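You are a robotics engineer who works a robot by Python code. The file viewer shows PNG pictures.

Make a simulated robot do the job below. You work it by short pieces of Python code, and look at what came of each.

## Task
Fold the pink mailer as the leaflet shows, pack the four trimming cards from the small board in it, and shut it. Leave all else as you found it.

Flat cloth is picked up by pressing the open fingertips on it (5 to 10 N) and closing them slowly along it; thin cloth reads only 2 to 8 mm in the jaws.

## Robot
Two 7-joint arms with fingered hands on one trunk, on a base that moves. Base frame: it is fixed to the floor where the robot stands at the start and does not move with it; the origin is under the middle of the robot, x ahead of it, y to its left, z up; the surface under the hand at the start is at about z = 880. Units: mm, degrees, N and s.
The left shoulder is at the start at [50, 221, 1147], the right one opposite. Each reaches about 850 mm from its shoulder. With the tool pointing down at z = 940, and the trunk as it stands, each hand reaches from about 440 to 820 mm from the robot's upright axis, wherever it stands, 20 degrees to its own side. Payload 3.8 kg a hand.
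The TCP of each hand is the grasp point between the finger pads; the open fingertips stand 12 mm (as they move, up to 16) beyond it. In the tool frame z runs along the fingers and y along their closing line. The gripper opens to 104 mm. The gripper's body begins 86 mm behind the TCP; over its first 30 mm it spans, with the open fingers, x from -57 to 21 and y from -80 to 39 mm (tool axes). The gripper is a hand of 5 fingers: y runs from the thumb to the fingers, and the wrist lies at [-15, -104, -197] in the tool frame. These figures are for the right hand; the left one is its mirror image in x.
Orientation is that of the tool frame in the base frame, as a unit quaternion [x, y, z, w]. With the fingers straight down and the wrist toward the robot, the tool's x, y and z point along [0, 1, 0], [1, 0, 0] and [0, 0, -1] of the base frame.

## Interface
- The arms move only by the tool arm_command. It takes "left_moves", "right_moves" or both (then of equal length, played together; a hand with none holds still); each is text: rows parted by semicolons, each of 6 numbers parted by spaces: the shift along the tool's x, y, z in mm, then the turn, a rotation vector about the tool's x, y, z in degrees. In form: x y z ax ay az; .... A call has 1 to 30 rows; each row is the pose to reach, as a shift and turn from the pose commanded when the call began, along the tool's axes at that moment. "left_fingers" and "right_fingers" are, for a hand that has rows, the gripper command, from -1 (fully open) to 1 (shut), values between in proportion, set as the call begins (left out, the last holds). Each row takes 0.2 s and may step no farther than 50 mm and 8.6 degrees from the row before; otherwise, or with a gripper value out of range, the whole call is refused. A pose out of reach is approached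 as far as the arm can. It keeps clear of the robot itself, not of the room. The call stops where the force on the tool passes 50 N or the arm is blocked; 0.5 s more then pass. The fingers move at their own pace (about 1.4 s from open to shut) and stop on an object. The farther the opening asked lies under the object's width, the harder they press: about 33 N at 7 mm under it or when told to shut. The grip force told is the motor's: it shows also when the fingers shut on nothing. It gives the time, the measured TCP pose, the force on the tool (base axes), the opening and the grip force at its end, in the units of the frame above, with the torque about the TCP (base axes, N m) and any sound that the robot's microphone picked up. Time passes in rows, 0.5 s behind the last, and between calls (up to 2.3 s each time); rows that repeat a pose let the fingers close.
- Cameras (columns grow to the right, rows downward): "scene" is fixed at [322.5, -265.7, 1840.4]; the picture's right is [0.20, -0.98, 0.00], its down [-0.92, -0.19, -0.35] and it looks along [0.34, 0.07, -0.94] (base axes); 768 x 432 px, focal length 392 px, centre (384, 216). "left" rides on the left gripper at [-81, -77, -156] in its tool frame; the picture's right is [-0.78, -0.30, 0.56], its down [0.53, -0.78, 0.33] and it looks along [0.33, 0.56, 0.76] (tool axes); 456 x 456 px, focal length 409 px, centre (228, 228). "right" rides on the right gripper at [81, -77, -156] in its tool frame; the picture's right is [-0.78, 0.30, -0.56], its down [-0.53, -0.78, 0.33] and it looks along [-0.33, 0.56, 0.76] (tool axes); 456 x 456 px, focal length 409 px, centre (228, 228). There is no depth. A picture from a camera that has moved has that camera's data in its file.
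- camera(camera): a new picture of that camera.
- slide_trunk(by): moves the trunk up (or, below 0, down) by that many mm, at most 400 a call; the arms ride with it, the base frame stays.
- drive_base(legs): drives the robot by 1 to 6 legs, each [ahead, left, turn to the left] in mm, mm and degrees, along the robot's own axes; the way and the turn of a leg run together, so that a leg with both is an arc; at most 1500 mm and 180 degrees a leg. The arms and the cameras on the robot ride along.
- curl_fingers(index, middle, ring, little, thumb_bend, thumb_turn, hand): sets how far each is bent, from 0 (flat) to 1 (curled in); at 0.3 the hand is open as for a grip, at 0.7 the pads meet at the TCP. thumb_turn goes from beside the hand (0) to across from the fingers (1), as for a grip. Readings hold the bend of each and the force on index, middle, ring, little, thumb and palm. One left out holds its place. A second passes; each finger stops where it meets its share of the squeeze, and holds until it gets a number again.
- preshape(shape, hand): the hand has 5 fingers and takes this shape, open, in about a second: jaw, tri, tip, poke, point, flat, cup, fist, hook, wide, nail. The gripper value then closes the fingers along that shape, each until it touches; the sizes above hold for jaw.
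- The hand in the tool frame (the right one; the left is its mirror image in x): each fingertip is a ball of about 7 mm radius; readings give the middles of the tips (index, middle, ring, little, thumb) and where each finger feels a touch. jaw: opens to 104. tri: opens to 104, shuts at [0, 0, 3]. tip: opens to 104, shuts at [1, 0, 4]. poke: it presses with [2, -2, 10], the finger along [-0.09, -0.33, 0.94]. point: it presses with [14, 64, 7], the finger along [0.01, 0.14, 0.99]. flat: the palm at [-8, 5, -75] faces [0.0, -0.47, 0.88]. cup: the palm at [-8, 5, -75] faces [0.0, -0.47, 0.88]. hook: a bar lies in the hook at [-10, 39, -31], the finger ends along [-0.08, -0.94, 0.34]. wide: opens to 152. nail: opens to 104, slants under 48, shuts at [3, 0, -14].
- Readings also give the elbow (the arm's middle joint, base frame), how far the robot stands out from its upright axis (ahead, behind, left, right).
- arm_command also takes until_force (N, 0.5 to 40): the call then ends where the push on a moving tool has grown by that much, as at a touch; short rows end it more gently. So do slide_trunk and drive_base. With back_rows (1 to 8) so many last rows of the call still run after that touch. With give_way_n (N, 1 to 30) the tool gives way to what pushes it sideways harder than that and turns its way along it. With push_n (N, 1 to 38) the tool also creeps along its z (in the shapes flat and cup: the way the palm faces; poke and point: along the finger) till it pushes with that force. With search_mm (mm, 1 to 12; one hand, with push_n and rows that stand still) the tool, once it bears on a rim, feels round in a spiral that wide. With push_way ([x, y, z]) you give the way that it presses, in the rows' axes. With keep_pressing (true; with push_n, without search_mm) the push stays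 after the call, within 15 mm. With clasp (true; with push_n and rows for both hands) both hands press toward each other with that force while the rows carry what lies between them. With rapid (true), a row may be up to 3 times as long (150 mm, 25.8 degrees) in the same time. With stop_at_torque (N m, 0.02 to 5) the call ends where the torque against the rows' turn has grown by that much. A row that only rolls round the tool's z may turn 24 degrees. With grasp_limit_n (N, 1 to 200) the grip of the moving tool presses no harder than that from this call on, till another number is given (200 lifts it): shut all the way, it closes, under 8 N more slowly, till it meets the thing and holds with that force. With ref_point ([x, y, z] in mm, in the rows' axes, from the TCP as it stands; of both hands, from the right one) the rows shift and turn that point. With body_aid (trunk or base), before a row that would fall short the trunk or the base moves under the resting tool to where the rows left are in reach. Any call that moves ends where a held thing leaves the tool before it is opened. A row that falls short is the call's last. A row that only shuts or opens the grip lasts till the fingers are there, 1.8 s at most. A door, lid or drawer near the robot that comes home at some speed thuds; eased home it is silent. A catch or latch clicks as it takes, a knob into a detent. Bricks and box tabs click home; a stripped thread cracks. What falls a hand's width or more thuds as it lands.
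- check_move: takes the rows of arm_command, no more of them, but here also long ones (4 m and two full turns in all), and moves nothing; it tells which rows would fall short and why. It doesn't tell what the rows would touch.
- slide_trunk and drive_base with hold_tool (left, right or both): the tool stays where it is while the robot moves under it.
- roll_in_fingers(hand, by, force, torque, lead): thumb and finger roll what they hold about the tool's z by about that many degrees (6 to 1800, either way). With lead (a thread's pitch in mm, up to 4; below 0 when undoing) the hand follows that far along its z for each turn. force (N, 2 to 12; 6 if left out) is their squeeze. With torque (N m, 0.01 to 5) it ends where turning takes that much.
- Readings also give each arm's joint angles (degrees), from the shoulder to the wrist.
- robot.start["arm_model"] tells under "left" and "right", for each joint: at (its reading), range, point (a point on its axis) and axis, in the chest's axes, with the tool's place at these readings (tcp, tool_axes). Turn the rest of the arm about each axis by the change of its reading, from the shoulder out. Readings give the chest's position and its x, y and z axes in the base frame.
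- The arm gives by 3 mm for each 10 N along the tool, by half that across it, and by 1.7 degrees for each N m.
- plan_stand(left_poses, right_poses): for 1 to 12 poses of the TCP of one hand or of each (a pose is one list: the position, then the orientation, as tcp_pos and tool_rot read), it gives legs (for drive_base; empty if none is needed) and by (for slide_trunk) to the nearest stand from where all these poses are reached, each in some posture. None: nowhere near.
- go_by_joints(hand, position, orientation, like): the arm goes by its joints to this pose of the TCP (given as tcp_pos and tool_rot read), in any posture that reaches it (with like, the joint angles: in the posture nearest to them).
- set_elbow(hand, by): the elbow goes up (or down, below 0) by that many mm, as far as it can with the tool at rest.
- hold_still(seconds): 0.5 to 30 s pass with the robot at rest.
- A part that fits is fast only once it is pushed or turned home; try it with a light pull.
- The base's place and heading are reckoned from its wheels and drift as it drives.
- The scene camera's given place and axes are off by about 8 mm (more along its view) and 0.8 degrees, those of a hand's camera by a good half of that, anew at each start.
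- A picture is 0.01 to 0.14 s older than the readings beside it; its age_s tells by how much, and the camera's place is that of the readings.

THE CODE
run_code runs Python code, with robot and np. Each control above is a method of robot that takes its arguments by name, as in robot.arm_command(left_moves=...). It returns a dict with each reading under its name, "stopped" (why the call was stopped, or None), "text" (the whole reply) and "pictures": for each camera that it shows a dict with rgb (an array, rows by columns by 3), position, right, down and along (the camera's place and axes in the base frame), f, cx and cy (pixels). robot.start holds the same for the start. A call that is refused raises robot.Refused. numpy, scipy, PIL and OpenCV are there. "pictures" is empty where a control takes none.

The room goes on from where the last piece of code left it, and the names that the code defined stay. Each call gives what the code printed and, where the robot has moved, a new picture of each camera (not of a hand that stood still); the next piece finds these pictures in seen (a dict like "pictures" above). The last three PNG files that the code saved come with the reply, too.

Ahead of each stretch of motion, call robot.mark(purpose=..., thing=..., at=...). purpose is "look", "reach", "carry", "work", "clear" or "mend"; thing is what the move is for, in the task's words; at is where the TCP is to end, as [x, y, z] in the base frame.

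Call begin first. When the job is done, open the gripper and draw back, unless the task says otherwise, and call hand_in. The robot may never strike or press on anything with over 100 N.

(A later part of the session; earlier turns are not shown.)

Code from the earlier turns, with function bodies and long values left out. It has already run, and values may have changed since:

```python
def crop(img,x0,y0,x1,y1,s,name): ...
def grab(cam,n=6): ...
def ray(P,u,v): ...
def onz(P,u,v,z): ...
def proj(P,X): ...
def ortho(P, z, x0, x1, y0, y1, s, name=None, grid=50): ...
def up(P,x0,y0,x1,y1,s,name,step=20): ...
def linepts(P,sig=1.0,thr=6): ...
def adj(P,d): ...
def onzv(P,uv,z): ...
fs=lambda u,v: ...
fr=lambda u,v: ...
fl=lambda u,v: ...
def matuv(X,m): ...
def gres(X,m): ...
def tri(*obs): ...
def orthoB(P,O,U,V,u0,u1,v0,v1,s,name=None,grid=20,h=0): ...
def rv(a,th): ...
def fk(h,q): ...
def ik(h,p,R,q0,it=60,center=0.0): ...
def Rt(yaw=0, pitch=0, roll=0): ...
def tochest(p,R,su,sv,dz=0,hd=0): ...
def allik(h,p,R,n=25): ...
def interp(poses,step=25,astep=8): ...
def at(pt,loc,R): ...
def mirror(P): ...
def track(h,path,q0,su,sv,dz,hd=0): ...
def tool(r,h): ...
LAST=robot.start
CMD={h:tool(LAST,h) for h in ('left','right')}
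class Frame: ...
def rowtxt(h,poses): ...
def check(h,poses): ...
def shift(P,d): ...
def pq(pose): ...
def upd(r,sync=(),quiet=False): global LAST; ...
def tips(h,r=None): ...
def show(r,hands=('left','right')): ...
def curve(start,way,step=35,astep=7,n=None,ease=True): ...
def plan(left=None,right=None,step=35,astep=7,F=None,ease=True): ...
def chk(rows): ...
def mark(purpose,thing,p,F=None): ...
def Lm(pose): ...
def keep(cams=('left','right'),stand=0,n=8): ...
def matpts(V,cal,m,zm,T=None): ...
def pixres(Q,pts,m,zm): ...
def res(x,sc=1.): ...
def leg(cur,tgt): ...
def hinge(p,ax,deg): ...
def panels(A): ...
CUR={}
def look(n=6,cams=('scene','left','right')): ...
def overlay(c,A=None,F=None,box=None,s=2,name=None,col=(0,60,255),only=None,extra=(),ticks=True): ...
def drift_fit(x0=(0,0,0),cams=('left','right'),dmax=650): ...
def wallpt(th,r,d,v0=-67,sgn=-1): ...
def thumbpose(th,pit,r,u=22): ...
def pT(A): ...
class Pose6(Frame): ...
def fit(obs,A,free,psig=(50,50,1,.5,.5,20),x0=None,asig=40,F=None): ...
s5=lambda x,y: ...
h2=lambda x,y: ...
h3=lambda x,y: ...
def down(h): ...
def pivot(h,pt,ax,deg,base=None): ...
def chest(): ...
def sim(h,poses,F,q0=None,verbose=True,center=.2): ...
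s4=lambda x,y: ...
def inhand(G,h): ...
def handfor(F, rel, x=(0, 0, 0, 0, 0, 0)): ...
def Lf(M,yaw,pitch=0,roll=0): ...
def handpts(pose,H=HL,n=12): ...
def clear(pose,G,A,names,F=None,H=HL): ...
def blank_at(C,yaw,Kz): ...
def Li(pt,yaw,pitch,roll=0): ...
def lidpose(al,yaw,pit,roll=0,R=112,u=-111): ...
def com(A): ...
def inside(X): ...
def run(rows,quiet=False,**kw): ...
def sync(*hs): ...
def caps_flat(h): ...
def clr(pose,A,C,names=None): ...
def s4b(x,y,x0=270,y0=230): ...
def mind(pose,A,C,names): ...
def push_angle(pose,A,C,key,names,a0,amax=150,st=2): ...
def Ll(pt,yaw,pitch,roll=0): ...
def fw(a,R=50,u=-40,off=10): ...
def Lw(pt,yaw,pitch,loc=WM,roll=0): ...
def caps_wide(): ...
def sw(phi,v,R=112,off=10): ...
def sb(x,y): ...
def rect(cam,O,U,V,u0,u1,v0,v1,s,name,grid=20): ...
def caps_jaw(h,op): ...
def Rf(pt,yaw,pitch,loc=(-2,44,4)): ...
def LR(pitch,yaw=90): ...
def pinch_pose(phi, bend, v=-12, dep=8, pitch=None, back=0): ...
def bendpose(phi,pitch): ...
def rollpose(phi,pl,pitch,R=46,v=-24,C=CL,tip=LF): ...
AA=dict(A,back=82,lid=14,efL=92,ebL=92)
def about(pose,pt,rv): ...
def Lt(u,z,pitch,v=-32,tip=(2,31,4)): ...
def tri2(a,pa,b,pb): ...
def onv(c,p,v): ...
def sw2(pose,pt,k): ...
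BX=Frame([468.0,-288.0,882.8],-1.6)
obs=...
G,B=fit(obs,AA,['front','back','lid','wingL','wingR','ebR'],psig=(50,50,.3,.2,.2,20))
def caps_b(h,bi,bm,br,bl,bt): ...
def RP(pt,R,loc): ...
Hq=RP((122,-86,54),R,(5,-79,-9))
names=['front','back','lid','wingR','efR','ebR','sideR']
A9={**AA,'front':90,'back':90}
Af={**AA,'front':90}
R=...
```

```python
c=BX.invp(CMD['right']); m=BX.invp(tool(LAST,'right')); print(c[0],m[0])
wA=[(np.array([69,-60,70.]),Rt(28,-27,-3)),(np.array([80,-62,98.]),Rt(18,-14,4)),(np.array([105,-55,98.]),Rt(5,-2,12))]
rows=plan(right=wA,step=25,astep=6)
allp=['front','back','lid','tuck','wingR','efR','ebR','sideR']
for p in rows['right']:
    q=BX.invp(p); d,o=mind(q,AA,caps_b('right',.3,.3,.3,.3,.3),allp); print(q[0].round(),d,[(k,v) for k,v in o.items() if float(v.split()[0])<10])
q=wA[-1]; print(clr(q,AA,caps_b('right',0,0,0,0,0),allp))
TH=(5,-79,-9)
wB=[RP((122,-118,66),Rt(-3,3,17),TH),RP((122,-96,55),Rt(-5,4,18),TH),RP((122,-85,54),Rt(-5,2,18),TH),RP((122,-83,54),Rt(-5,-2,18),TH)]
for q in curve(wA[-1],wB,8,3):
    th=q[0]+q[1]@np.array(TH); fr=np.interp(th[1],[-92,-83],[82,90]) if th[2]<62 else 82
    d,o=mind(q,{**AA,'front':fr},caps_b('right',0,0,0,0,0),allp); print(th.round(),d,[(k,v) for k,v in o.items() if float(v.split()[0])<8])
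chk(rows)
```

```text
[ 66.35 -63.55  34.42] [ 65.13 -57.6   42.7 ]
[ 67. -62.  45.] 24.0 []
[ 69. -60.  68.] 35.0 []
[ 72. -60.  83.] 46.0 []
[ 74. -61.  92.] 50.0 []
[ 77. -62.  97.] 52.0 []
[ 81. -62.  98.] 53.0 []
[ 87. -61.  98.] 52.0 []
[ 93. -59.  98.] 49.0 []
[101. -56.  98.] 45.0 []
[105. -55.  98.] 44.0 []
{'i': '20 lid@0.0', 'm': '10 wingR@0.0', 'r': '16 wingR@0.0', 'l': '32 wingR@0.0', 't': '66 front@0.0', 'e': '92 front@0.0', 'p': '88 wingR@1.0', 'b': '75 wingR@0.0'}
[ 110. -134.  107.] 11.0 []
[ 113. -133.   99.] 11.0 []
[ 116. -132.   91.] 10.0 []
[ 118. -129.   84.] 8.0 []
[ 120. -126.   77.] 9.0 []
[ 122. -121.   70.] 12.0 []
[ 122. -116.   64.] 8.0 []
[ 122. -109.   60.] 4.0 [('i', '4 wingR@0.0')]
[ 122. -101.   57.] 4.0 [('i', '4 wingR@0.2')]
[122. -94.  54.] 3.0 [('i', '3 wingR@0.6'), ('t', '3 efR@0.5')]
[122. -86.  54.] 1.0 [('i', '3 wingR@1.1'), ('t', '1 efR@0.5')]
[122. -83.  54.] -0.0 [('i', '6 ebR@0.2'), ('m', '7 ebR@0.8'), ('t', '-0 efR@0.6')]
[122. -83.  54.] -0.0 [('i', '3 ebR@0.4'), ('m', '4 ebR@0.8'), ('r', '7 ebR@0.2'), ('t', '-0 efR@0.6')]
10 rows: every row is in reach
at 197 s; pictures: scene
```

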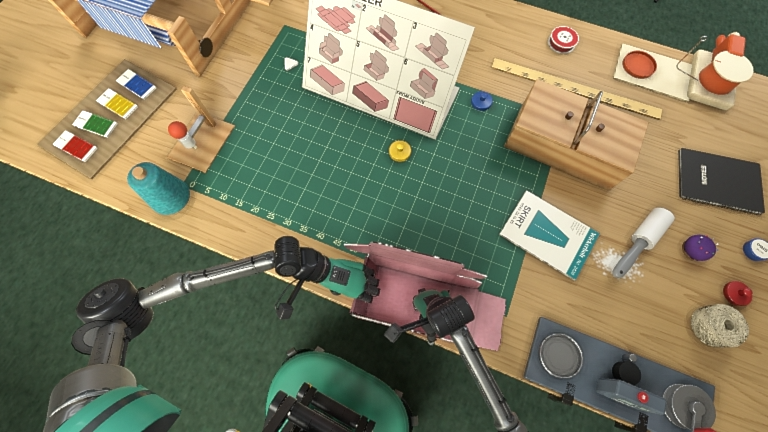

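```python
wA=[(np.array([69,-61,66.]),Rt(28,-27,-3)),(np.array([82,-62,86.]),Rt(16,-13,5)),(np.array([116,-56,78.]),Rt(0,1,15))]
rows=plan(right=wA,step=25,astep=7)
for p in rows['right']:
    q=BX.invp(p); d,o=mind(q,AA,caps_b('right',.3,.3,.3,.3,.3),allp); print(q[0].round(),d,end='; ')
mark('reach','pink mailer: front and back wall, by the right ears',wA[-1][0])
r=run(rows,right_fingers=-1)
r=upd(robot.curl_fingers(index=0,middle=0,ring=0,little=0.1,thumb_bend=0,thumb_turn=0.95,hand='right'))
print(r['right_fingertips'],r['right_bend'])
look()
overlay('right',AA,BX,(0,0,456,456),2,'r.png');overlay('left',AA,BX,(0,0,456,456),2,'l.png')
```

```text
[ 67. -62.  47.] 24.0; [ 70. -61.  69.] 37.0; [ 74. -61.  79.] 43.0; [ 77. -62.  84.] 46.0; [ 82. -62.  86.] 46.0; [ 89. -61.  86.] 44.0; [ 99. -60.  84.] 40.0; [110. -57.  81.] 36.0; [116. -56.  78.] 33.0; t 198.8 stopped: None | chest z 1252.7 | robot [44.3, -128.6, -14.6]
   left_touch [[-6.9, 24.3, 5.2], [9.9, 23.1, 4.1], [27.1, 21.4, 1.5], None, [-2.7, 1.4, 1.5]]
  left tcp(box) [-111.8  -21.    29.2] err [-2.2 -0.9 -2.5] 1.4 F(box) [ 0.9  0.1 -0.3] T [-0.04  0.04  0.  ] open 26.3 ff [14.7, 5.9, 3.3, 0.1, 26.4, 0.1]
     q [35, 48, -50, 112, 79, -55, -35] tips [[-84, -27, 29], [-84, -11, 31], [-87, 6, 32], [-88, 22, 45], [-114, -23, 29]]
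  right tcp(box) [117.1 -56.1  78.1] err [ 1.1 -0.1  0.1] 0.2 F(box) [-0.4 -0.2 -0.1] T [ 0.   -0.03  0.02] open 99.4 ff [0.0, 0.0, 0.0, 0.0, 0.0, 0.0]
     q [23, 67, -34, 128, 53, -54, 44] tips [[111, 1, 78], [126, 4, 72], [143, 3, 72], [163, 0, 86], [117, -117, 76]]
t 200.1 stopped: None | chest z 1252.8 | robot [44.3, -128.6, -14.6]
   left_mean force [-0.03, 0.14, 0.05]
   left_touch [[-5.6, 23.0, 3.8], [10.1, 23.4, 3.5], [27.7, 22.4, 0.4], None, [-0.1, 0.1, 2.4]]
   right_mean force [0.23, 0.16, -0.07]
  left tcp(box) [-111.6  -21.3   29.2] err [-2.  -1.2 -2.5] 1.5 F(box) [0.1 0.6 0.4] T [0.03 0.1  0.  ] open 25.7 ff [12.5, 5.3, 4.8, 0.0, 25.2, 0.0]
     q [35, 48, -50, 112, 79, -55, -35] tips [[-84, -27, 29], [-86, -10, 30], [-86, 5, 32], [-88, 22, 45], [-116, -22, 28]]
  right tcp(box) [117.1 -56.4  78. ] err [ 1.1 -0.4  0. ] 0.2 F(box) [-0.2 -0.8 -0.5] T [ 0.01  0.03 -0.03] open 141.3 ff [0.0, 0.0, 0.0, 0.0, 0.0, 0.0]
     q [23, 67, -34, 128, 53, -55, 43] tips [[109, 21, 88], [132, 46, 92], [157, 42, 93], [173, 14, 95], [110, -135, 85]]
[[10.1, 77.1, -6.8], [-11.3, 102.8, -15.8], [-34.3, 98.7, -23.7], [-49.8, 71.1, -29.6], [9.0, -78.3, -6.6]] [0.15, 0.03, 0.0, 0.1, 0.02, 0.9]
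at 200 s; pictures: scene, right, r.png, l.png
```

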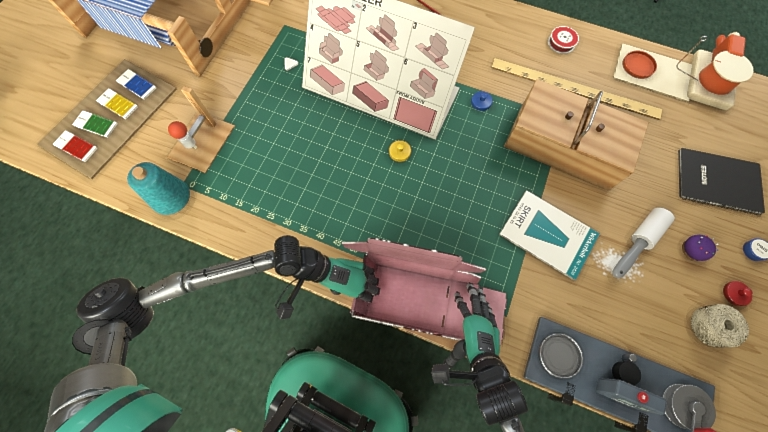

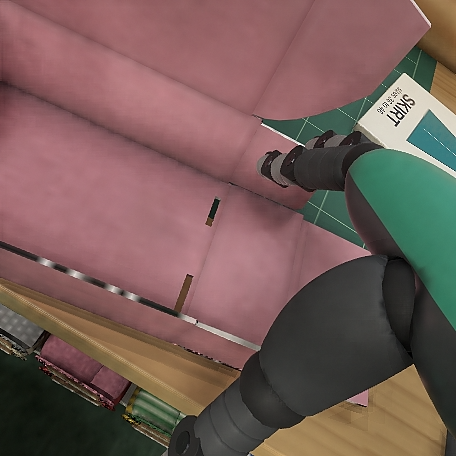

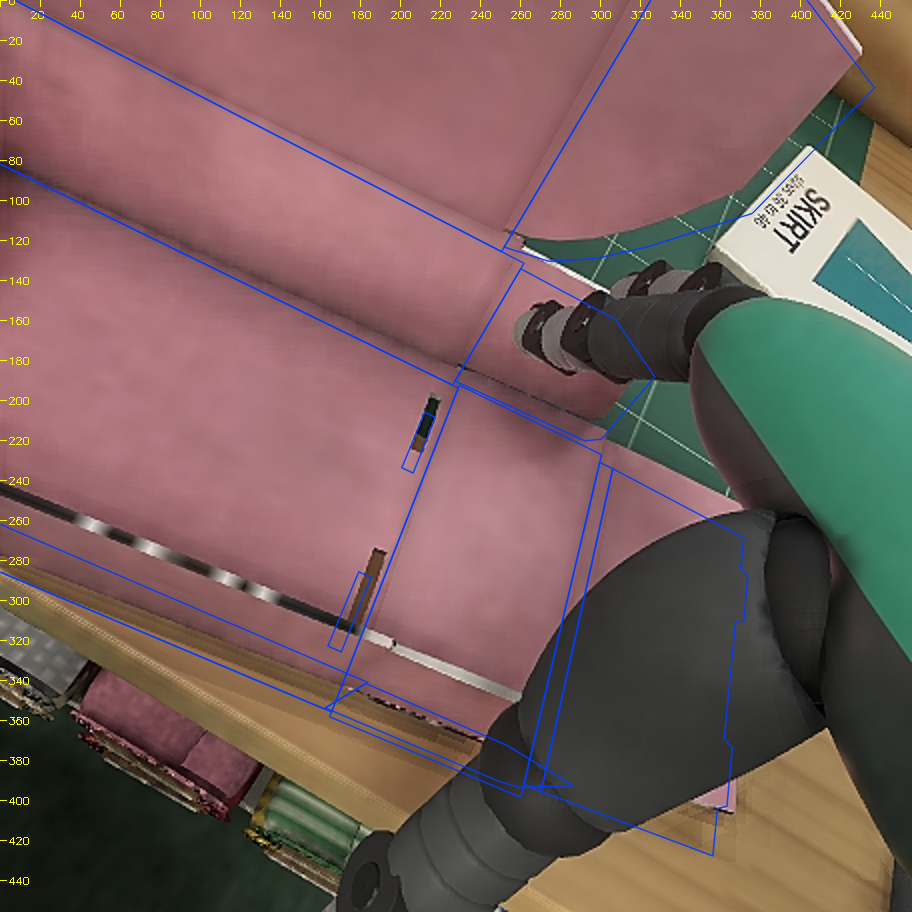

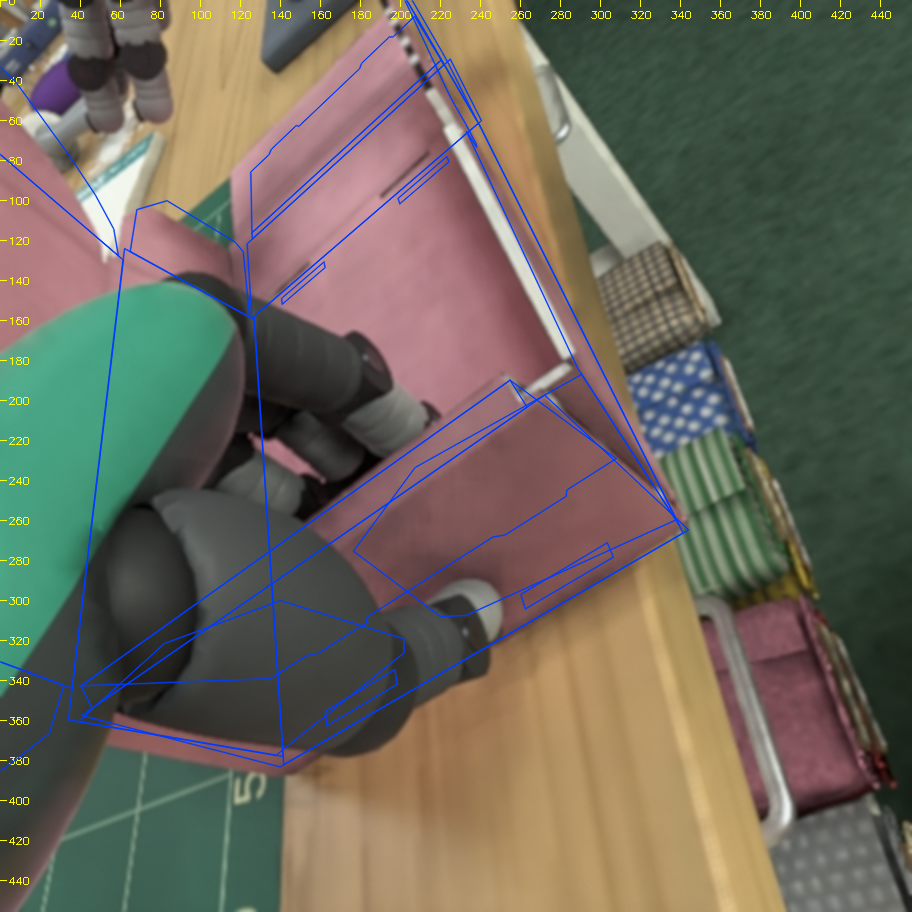

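```python
up(CUR['right'],140,100,340,360,4,'r.png',20); up(CUR['left'],0,0,320,220,3,'l.png',20); up(CUR['scene'],330,225,520,365,5,'s.png',10)
```

```text
at 200 s; pictures: r.png, l.png, s.png
```

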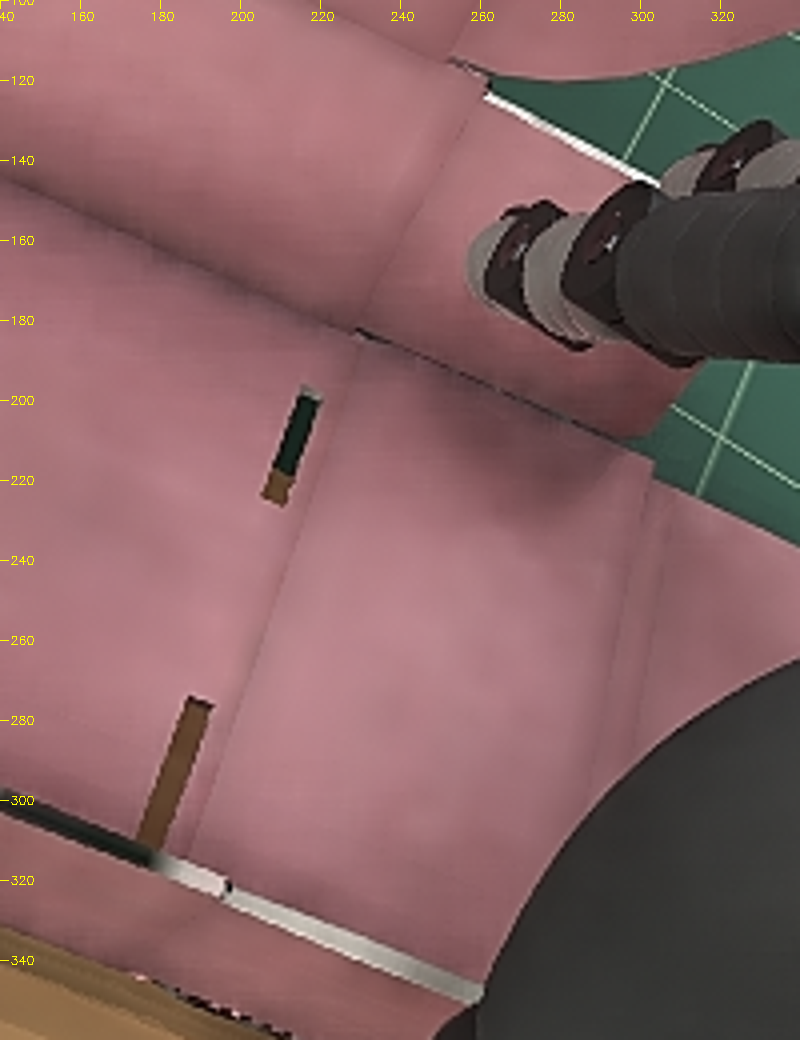

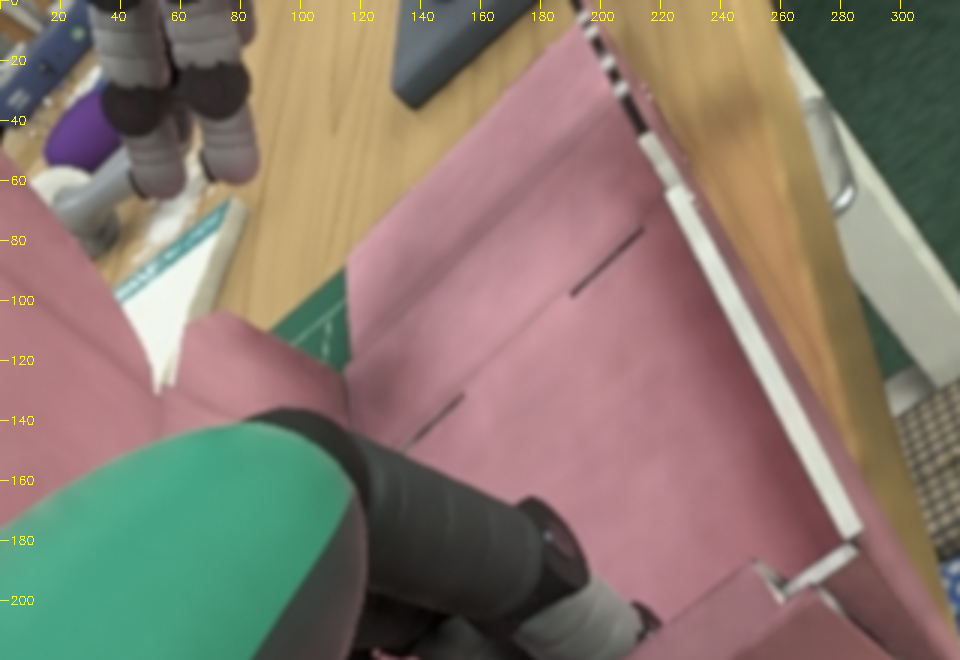

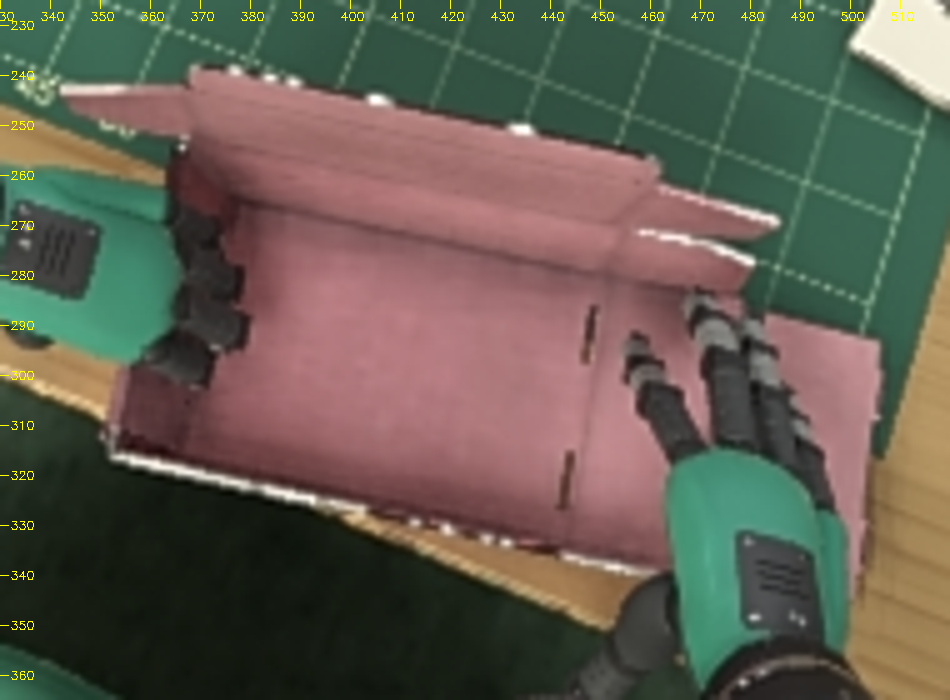

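```python
print(proj(CUR['left'],tips('right')).round(1)); print(proj(CUR['right'],tips('right')).round(1)); print(proj(CUR['scene'],tips('right')).round(1))
obs=[('right',(215.8,196),'floor',(99.5,49)),('right',(205.3,224),'floor',(99.5,22)),('right',(211,226.3),'floor',(104,22)),('right',(187.5,273.7),'floor',(99.5,-22)),('right',(193.5,276.3),'floor',(104,-22)),
('right',(303.5,215.3),'sideR',(172,68.5)),('right',(261,124.5),'back',(105.5,128)),('right',(197.5,319.5),'front',(105.5,-130)),('right',(431,27),'wingR',(151.5,191)),('right',(300,210),'ebR',(163,69.5)),('right',(300,146),'ebR',(105.5,128),(143,126.5)),('right',(258,345),'efR',(105.5,-128),(143,-126.5)),
('left',(280.5,179),'front',(-105.5,-130)),('left',(222,63),'front',(-10,-130)),('left',(115.5,89),'innR',(240,62)),('left',(190,98.5),'floor',(102,-22)),('left',(214,76.5),'floor',(102,-49)),('left',(154.5,131),'floor',(102,22)),('left',(343,261),'sideL',(-108,-68.5,-3)),('left',(72,104),'ebR',(143,126.5)),('left',(275,197),'sideL',(-172,-68.5,-3))]
G,B=fit(obs,AA,['front','back','lid','ebR','efR'],psig=(50,50,1,.5,.5,20))
overlay('right',B,G,(0,0,456,456),2,'r.png')
```

```text
[[  79.7   55.1]
 [  56.5   61. ]
 [  60.2   43.5]
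 [  81.1   11.6]
 [ 243.8 -109.2]]
[[263.8 167.5]
 [311.7 151.6]
 [348.3 173.5]
 [369.8 220.9]
 [152.5 493.8]]
[[457.  294.6]
 [469.6 285.6]
 [480.4 290. ]
 [486.  304.2]
 [443.6 368.2]]
pose [ 0.8  2.4  3.7 -0.3 -1.2  2. ] {'front': '84.2±0.5', 'back': '85.4±1.0', 'lid': '-18.4±43.8', 'ebR': '1.2±1.4', 'efR': '1.9±1.5'} res [  0.1   0.1   0.4  -0.1   0.5   0.   -0.6   1.9  -0.3   1.9   1.3  -0.7   0.   -0.5   0.3   1.8 -45.4  30.8  -3.3   0.6   1.   -0.    0.4   0.5
  -1.    1.2  -1.8  -1.1  -0.5   0.8  -0.5   1.1  -1.3   1.2   1.7   0.6  -9.9  -0.9  -1.6  -1.2]
at 200 s; pictures: r.png
```

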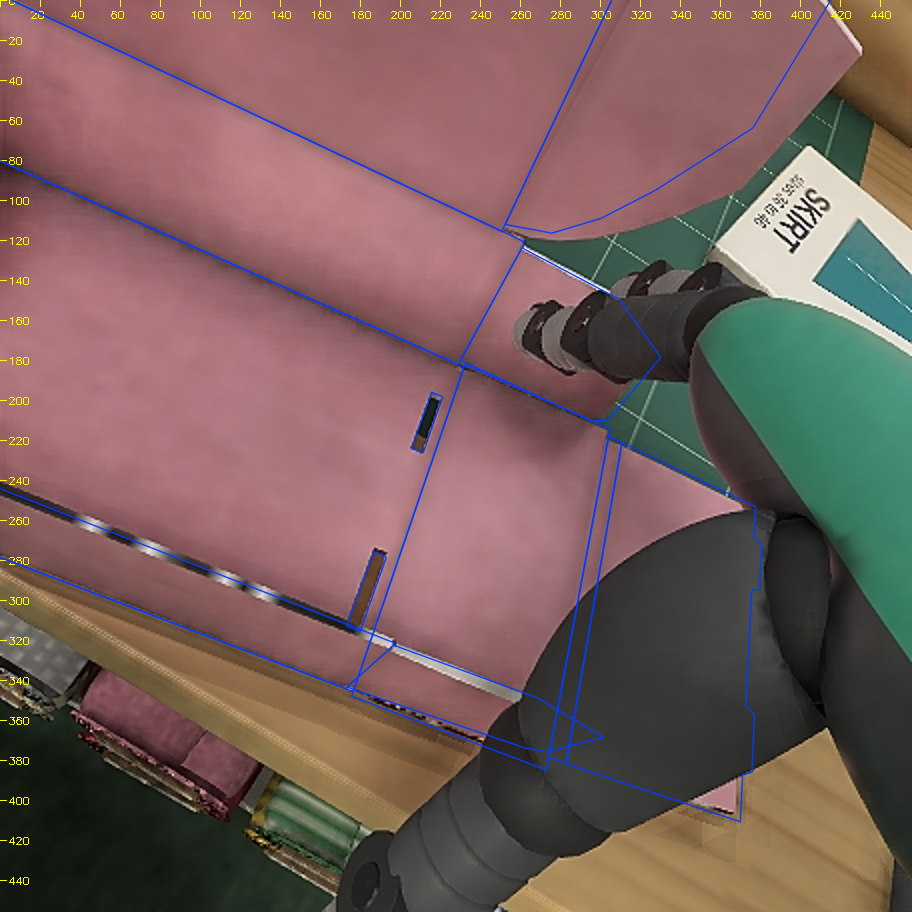

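```python
obs=[o for o in obs if o[2]!='wingR' and o[1]!=(72,104)]+[('right',(431,27),'wingR',(151.5,236)),('right',(372,95),'wingR',(151.5,191))]
G,B=fit(obs,AA,['front','back','lid','ebR','efR','wingR'],psig=(50,50,3,1,1,20))
overlay('right',B,G,(0,0,456,456),2,'r.png')
print(G.O,G.ang, [BX.inv(G.p(np.array(p,float))).round(1) for p in ((-108,0,0),(108,0,0),(240,0,0))])
TH=(9,-78.3,-6.6)
def capsM(bm):
    C=caps_b('right',.42,bm,0,.1,0); p,r=C['t']; p=p.copy(); p[0]=TH; p[1,0]=6; C['t']=(p,r)
    p,r=C['r']; p=p.copy(); p[:,0]=[-34,-33,-31,-28]; C['r']=(p,r)
    return C
Bq={**AA,'front':84,'back':83}
for roll,pitch,yaw,tu in ((12,-1,-3,100),(15,0,-3,100),(15,1,-5,98),(10,0,-5,98)):
    R=Rt(yaw,pitch,roll); q=RP((tu,-88,55),R,TH); print('roll',roll,pitch,yaw,q[0].round())
    for nm,bm,A,dv in (('entry',0.02,Bq,0),('half',.1,Bq,0),('sq',.16,A9,5)):
        C=capsM(bm); qq=(q[0]+[0,dv,0],R)
        print('  ',nm,(qq[0]+R@C['m'][0][0]).round(),'ears',{k:v.split()[0] for k,v in clr(qq,A,C,['efR','ebR','front','back']).items() if k in 'imrt'},'wing',{k:v.split()[0] for k,v in clr(qq,A,C,['wingR','lid']).items() if k in 'imrpb'})
```

```text
pose [ 0.7  2.1  2.9 -1.3 -1.5  2.1] {'front': '83.3±0.5', 'back': '84.8±1.2', 'lid': '11.3±2.1', 'ebR': '0.4±1.5', 'efR': '0.3±1.4', 'wingR': '11.4±3.2'} res [-0.5  0.7  0.   0.2  0.1  0.3 -0.6  1.8 -0.2  1.8  0.5 -0.4 -1.1 -0.8  0.6  0.6 -4.   0.3  1.3 -0.   1.3  0.4 -1.3  0.8 -1.6 -0.4 -0.6  0.7 -1.
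  0.6 -0.9  1.7  2.7 -0.1 -2.3  0.1  1.7 -0.4  0.5  1.4]
[ 470.09 -288.79  885.71] 0.49914236249572297 [array([-107.2,   -1.9,    0.1]), array([108.6,   6.1,   5.7]), array([240.5,  11. ,   9.2])]
roll 12 -1 -3 [112. -10.  45.]
   entry [131.  92.  59.] ears {'i': '25', 'm': '1', 'r': '3', 't': '-1'} wing {'i': '21', 'm': '2', 'r': '20', 'p': '51', 'b': '37'}
   half [130.  81.  55.] ears {'i': '25', 'm': '-7', 'r': '3', 't': '-1'} wing {'i': '21', 'm': '4', 'r': '20', 'p': '51', 'b': '37'}
   sq [129.  77.  51.] ears {'i': '13', 'm': '-6', 'r': '7', 't': '-0'} wing {'i': '5', 'm': '-2', 'r': '13', 'p': '28', 'b': '16'}
roll 15 0 -3 [111. -10.  46.]
   entry [132.  92.  61.] ears {'i': '26', 'm': '2', 'r': '4', 't': '-1'} wing {'i': '21', 'm': '3', 'r': '21', 'p': '52', 'b': '38'}
   half [130.  81.  57.] ears {'i': '26', 'm': '-6', 'r': '4', 't': '-1'} wing {'i': '21', 'm': '5', 'r': '21', 'p': '52', 'b': '38'}
   sq [129.  77.  53.] ears {'i': '13', 'm': '-5', 'r': '8', 't': '-0'} wing {'i': '6', 'm': '-2', 'r': '15', 'p': '29', 'b': '17'}
roll 15 1 -5 [112. -10.  48.]
   entry [136.  91.  64.] ears {'i': '27', 'm': '4', 'r': '7', 't': '-1'} wing {'i': '22', 'm': '4', 'r': '23', 'p': '55', 'b': '40'}
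   half [134.  80.  60.] ears {'i': '27', 'm': '-5', 'r': '7', 't': '-1'} wing {'i': '22', 'm': '6', 'r': '23', 'p': '55', 'b': '40'}
   sq [132.  76.  56.] ears {'i': '14', 'm': '-5', 'r': '11', 't': '0'} wing {'i': '6', 'm': '-0', 'r': '16', 'p': '31', 'b': '18'}
roll 10 0 -5 [113. -11.  47.]
   entry [135.  91.  63.] ears {'i': '26', 'm': '3', 'r': '7', 't': '-1'} wing {'i': '21', 'm': '3', 'r': '20', 'p': '53', 'b': '38'}
   half [134.  80.  59.] ears {'i': '26', 'm': '-5', 'r': '7', 't': '-1'} wing {'i': '21', 'm': '5', 'r': '20', 'p': '53', 'b': '38'}
   sq [132.  76.  55.] ears {'i': '14', 'm': '-5', 'r': '11', 't': '0'} wing {'i': '6', 'm': '-2', 'r': '13', 'p': '29', 'b': '17'}
at 200 s; pictures: r.png
```

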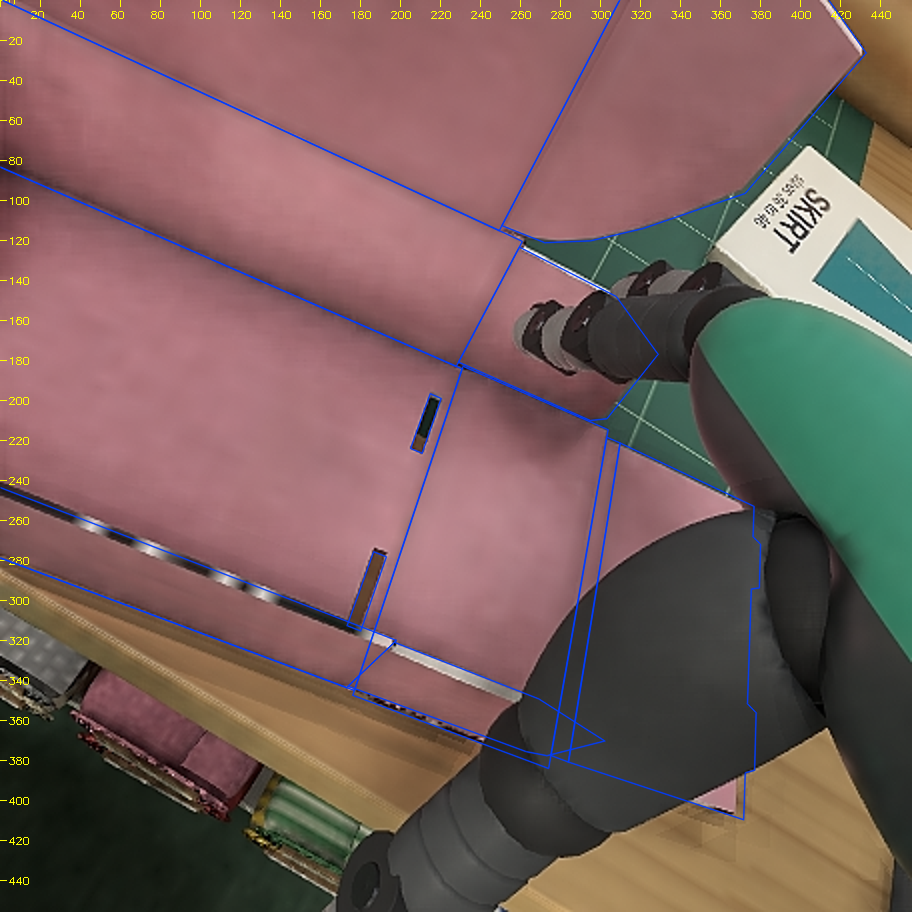

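```python
BX=Frame([470.0,-288.8,882.8],0.5); AA.update(front=83,back=83,lid=13,wingR=3,ebR=0)
wB=[RP((106,-112,66),Rt(-2,4,15),TH),RP((105,-94,57),Rt(-4,5,15),TH),RP((104,-87,55),Rt(-4,3,15),TH),RP((104,-86,54),Rt(-4,-0.5,15),TH)]
rows=plan(right=wB,step=10,astep=2.5)
for p in rows['right']:
    q=BX.invp(p); q2=(q[0]-[0,0,5],q[1]); d,o=mind(q2,AA,capsM(0.02),allp); print((q[0]+q[1]@np.array(TH)).round(),[(k,v) for k,v in o.items() if float(v.split()[0])<6])
mark('reach','pink mailer: front and back wall, by the right ears',wB[-1][0])
r=upd(robot.curl_fingers(index=0.42,hand='right'),quiet=True); print(r['right_bend'],r['right_fingertips'])
r=run(rows)
print(r['right_bend'],r['right_fingertips'])
look()
overlay('right',AA,BX,(0,0,456,456),2,'r.png');overlay('left',AA,BX,(0,0,456,456),2,'l.png')
```

```text
[ 104. -136.   82.] []
[ 104. -128.   76.] []
[ 105. -120.   71.] [('m', '5 wingR@0.0')]
[ 106. -111.   66.] [('m', '2 wingR@0.0')]
[ 106. -103.   61.] [('m', '3 wingR@0.5')]
[105. -94.  57.] [('m', '4 wingR@1.0'), ('t', '4 efR@0.6')]
[104. -87.  55.] [('t', '-3 efR@0.5')]
[104. -86.  54.] [('m', '-0 ebR@0.6'), ('r', '5 ebR@0.2'), ('t', '-5 efR@0.6')]
[104. -86.  54.] [('m', '-3 ebR@0.8'), ('r', '2 ebR@0.4'), ('t', '-5 efR@0.6')]
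[0.4, 0.0, 0.0, 0.1, 0.02, 0.9] [[5.6, 44.8, 4.5], [-10.6, 105.9, -19.6], [-33.4, 99.0, -25.4], [-49.8, 71.1, -29.6], [9.0, -78.3, -6.6]]
t 203.7 stopped: None | chest z 1252.8 | robot [44.3, -128.6, -14.6]
   left_touch [[-6.2, 23.1, 3.9], [10.5, 22.1, 4.1], [27.3, 20.8, 1.4], None, [0.4, -0.1, 2.2]]
  left tcp(box) [-113.3  -19.1   29. ] err [-2.2 -1.  -2.7] 1.5 F(box) [-0.2 -0.3 -0.4] T [-0.02  0.08  0.04] open 25.8 ff [12.7, 5.2, 4.3, 0.0, 24.8, 0.0]
     q [35, 48, -50, 112, 79, -55, -35] tips [[-86, -26, 29], [-87, -9, 30], [-87, 7, 32], [-88, 23, 44], [-117, -19, 28]]
  right tcp(box) [116.8  -7.1  45.1] err [0.4 1.3 0.5] 0.2 F(box) [ 0.6 -0.1 -0.2] T [ 0.01 -0.    0.01] open 108.2 ff [0.0, 0.0, 0.0, 0.1, 0.3, 0.0]
     q [29, 54, -40, 114, 49, -58, 38] tips [[114, 36, 42], [138, 99, 61], [162, 89, 60], [177, 60, 60], [105, -85, 54]]
[0.42, 0.0, 0.0, 0.1, 0.02, 0.9] [[5.2, 43.1, 3.8], [-9.6, 107.3, -19.4], [-33.4, 99.0, -25.4], [-49.8, 71.1, -29.6], [9.0, -78.3, -6.6]]
at 204 s; pictures: scene, right, r.png, l.png
```

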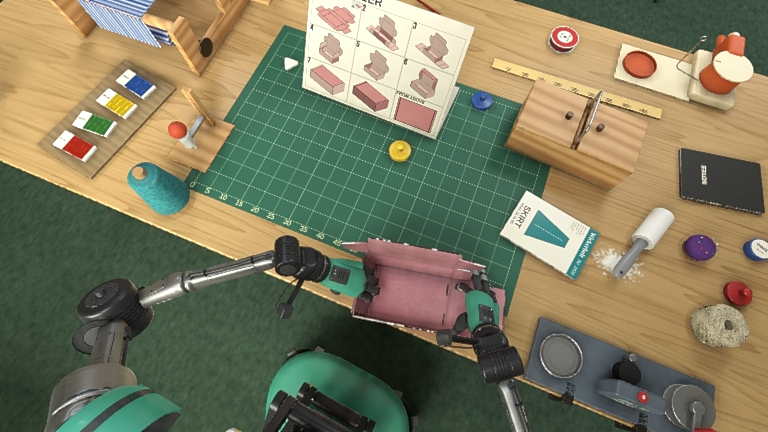

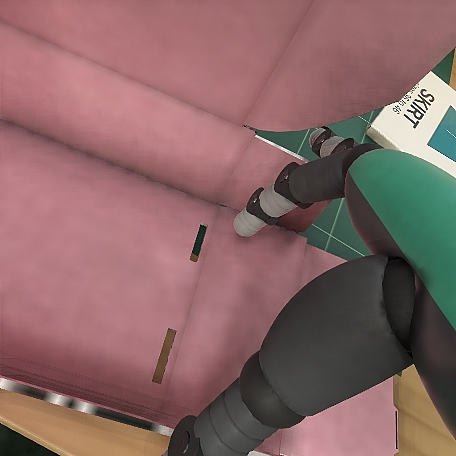

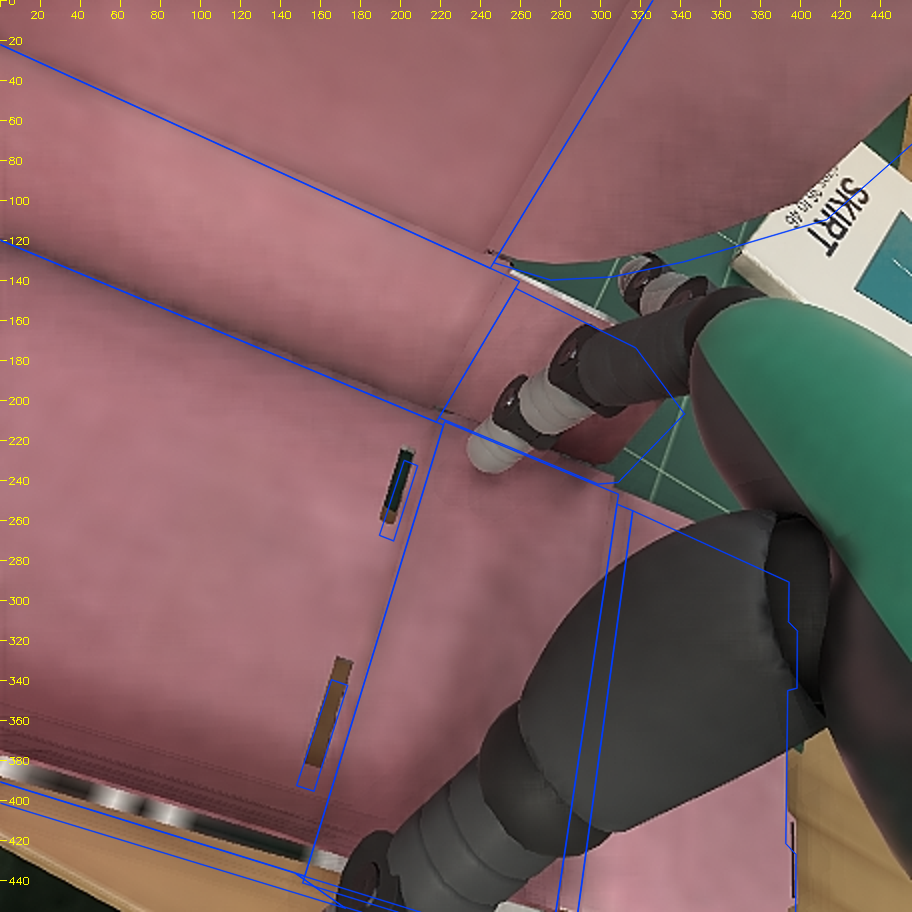

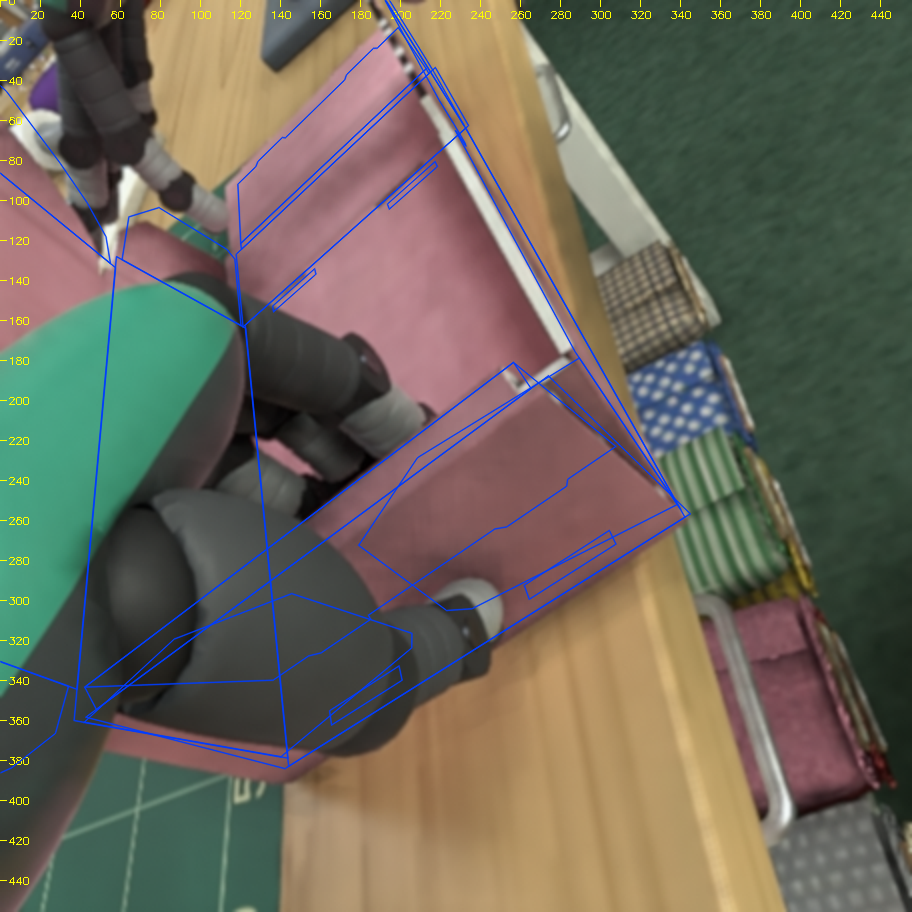

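```python
mark('work','pink mailer: square front and back wall',BX.inv(CMD['right'][0]))
r=upd(robot.curl_fingers(middle=0.14,hand='right')); print(r['right_bend'],r['right_fingertips'])
r=upd(robot.curl_fingers(index=0.44,middle=0.44,ring=0.44,little=0.42,hand='left')); print(r['left_bend'],r['left_fingertips'],r['right_bend'])
look()
up(CUR['right'],0,0,456,456,2,'r.png',40);up(CUR['left'],0,0,456,456,2,'l.png',40); up(CUR['scene'],330,225,520,365,5,'s.png',10)
```

```text
t 204.9 stopped: None | chest z 1252.8 | robot [44.3, -128.6, -14.6]
   left_mean force [-0.04, 0.35, -0.14]
   left_touch [[-6.3, 22.9, 3.9], [10.0, 21.8, 4.1], [27.2, 20.7, 0.1], None, [0.1, 0.0, 1.8]]
   right_mean force [-0.11, 0.15, 0.34]
   right_touch [None, [-11.5, 89.8, -15.1], None, None, None]
  left tcp(box) [-113.2  -19.2   29.1] err [-2.1 -1.1 -2.6] 1.5 F(box) [-0.3 -0.5  0.6] T [-0.01  0.12  0.  ] open 25.8 ff [12.3, 5.2, 4.3, 0.0, 24.9, 0.0]
     q [35, 48, -50, 112, 79, -55, -35] tips [[-86, -26, 29], [-87, -9, 30], [-86, 7, 32], [-88, 23, 44], [-117, -21, 27]]
  right tcp(box) [116.8  -7.2  45.2] err [0.4 1.2 0.6] 0.3 F(box) [ 0.6  0.5 -0.6] T [ 0.02 -0.02 -0.02] open 108.2 ff [0.0, 0.5, 0.0, 0.0, 0.3, 0.0]
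     q [29, 54, -40, 114, 49, -58, 38] tips [[114, 36, 43], [138, 92, 54], [162, 89, 61], [177, 60, 61], [105, -85, 54]]
[0.42, 0.03, 0.0, 0.1, 0.02, 0.9] [[5.2, 43.1, 3.8], [-11.2, 100.8, -12.8], [-33.4, 99.0, -25.4], [-49.8, 71.1, -29.6], [9.0, -78.3, -6.6]]
t 207.3 stopped: None | chest z 1252.8 | robot [44.3, -128.6, -14.6]
   left_mean force [0.2, 0.3, 0.24]
   left_touch [[-5.9, 35.7, 6.7], None, None, None, [0.5, 0.6, 1.7]]
   right_mean force [0.0, -0.4, 0.8]
   right_touch [None, [-11.4, 83.9, -15.1], None, None, [-3.4, -63.9, -14.6]]
  left tcp(box) [-113.4  -19.4   29.4] err [-2.3 -1.3 -2.3] 1.4 F(box) [-0.4  0.3  0.3] T [-0.01 -0.04 -0.02] open 33.2 ff [0.4, 0.3, 0.1, 0.0, 0.9, 0.0]
     q [35, 48, -50, 112, 79, -55, -35] tips [[-72, -26, 32], [-72, -11, 32], [-72, 6, 35], [-68, 23, 49], [-119, -19, 26]]
  right tcp(box) [116.7  -7.1  45.5] err [0.3 1.3 0.9] 0.3 F(box) [-0.2 -0.1  1.6] T [ 0.02 -0.01 -0.02] open 106.1 ff [0.0, 0.7, 0.0, 0.1, 0.4, 0.1]
     q [29, 54, -40, 114, 49, -58, 38] tips [[114, 36, 43], [135, 84, 50], [162, 89, 61], [177, 60, 61], [116, -84, 51]]
[0.44, 0.44, 0.44, 0.42, 0.69, 1.0] [[-5.1, 42.0, 3.6], [10.2, 41.2, 3.1], [27.2, 41.0, 0.8], [43.5, 45.8, -12.6], [-0.2, -5.6, 2.1]] [0.42, 0.1, 0.0, 0.1, 0.01, 1.0]
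at 207 s; pictures: scene, left, r.png, l.png, s.png
```

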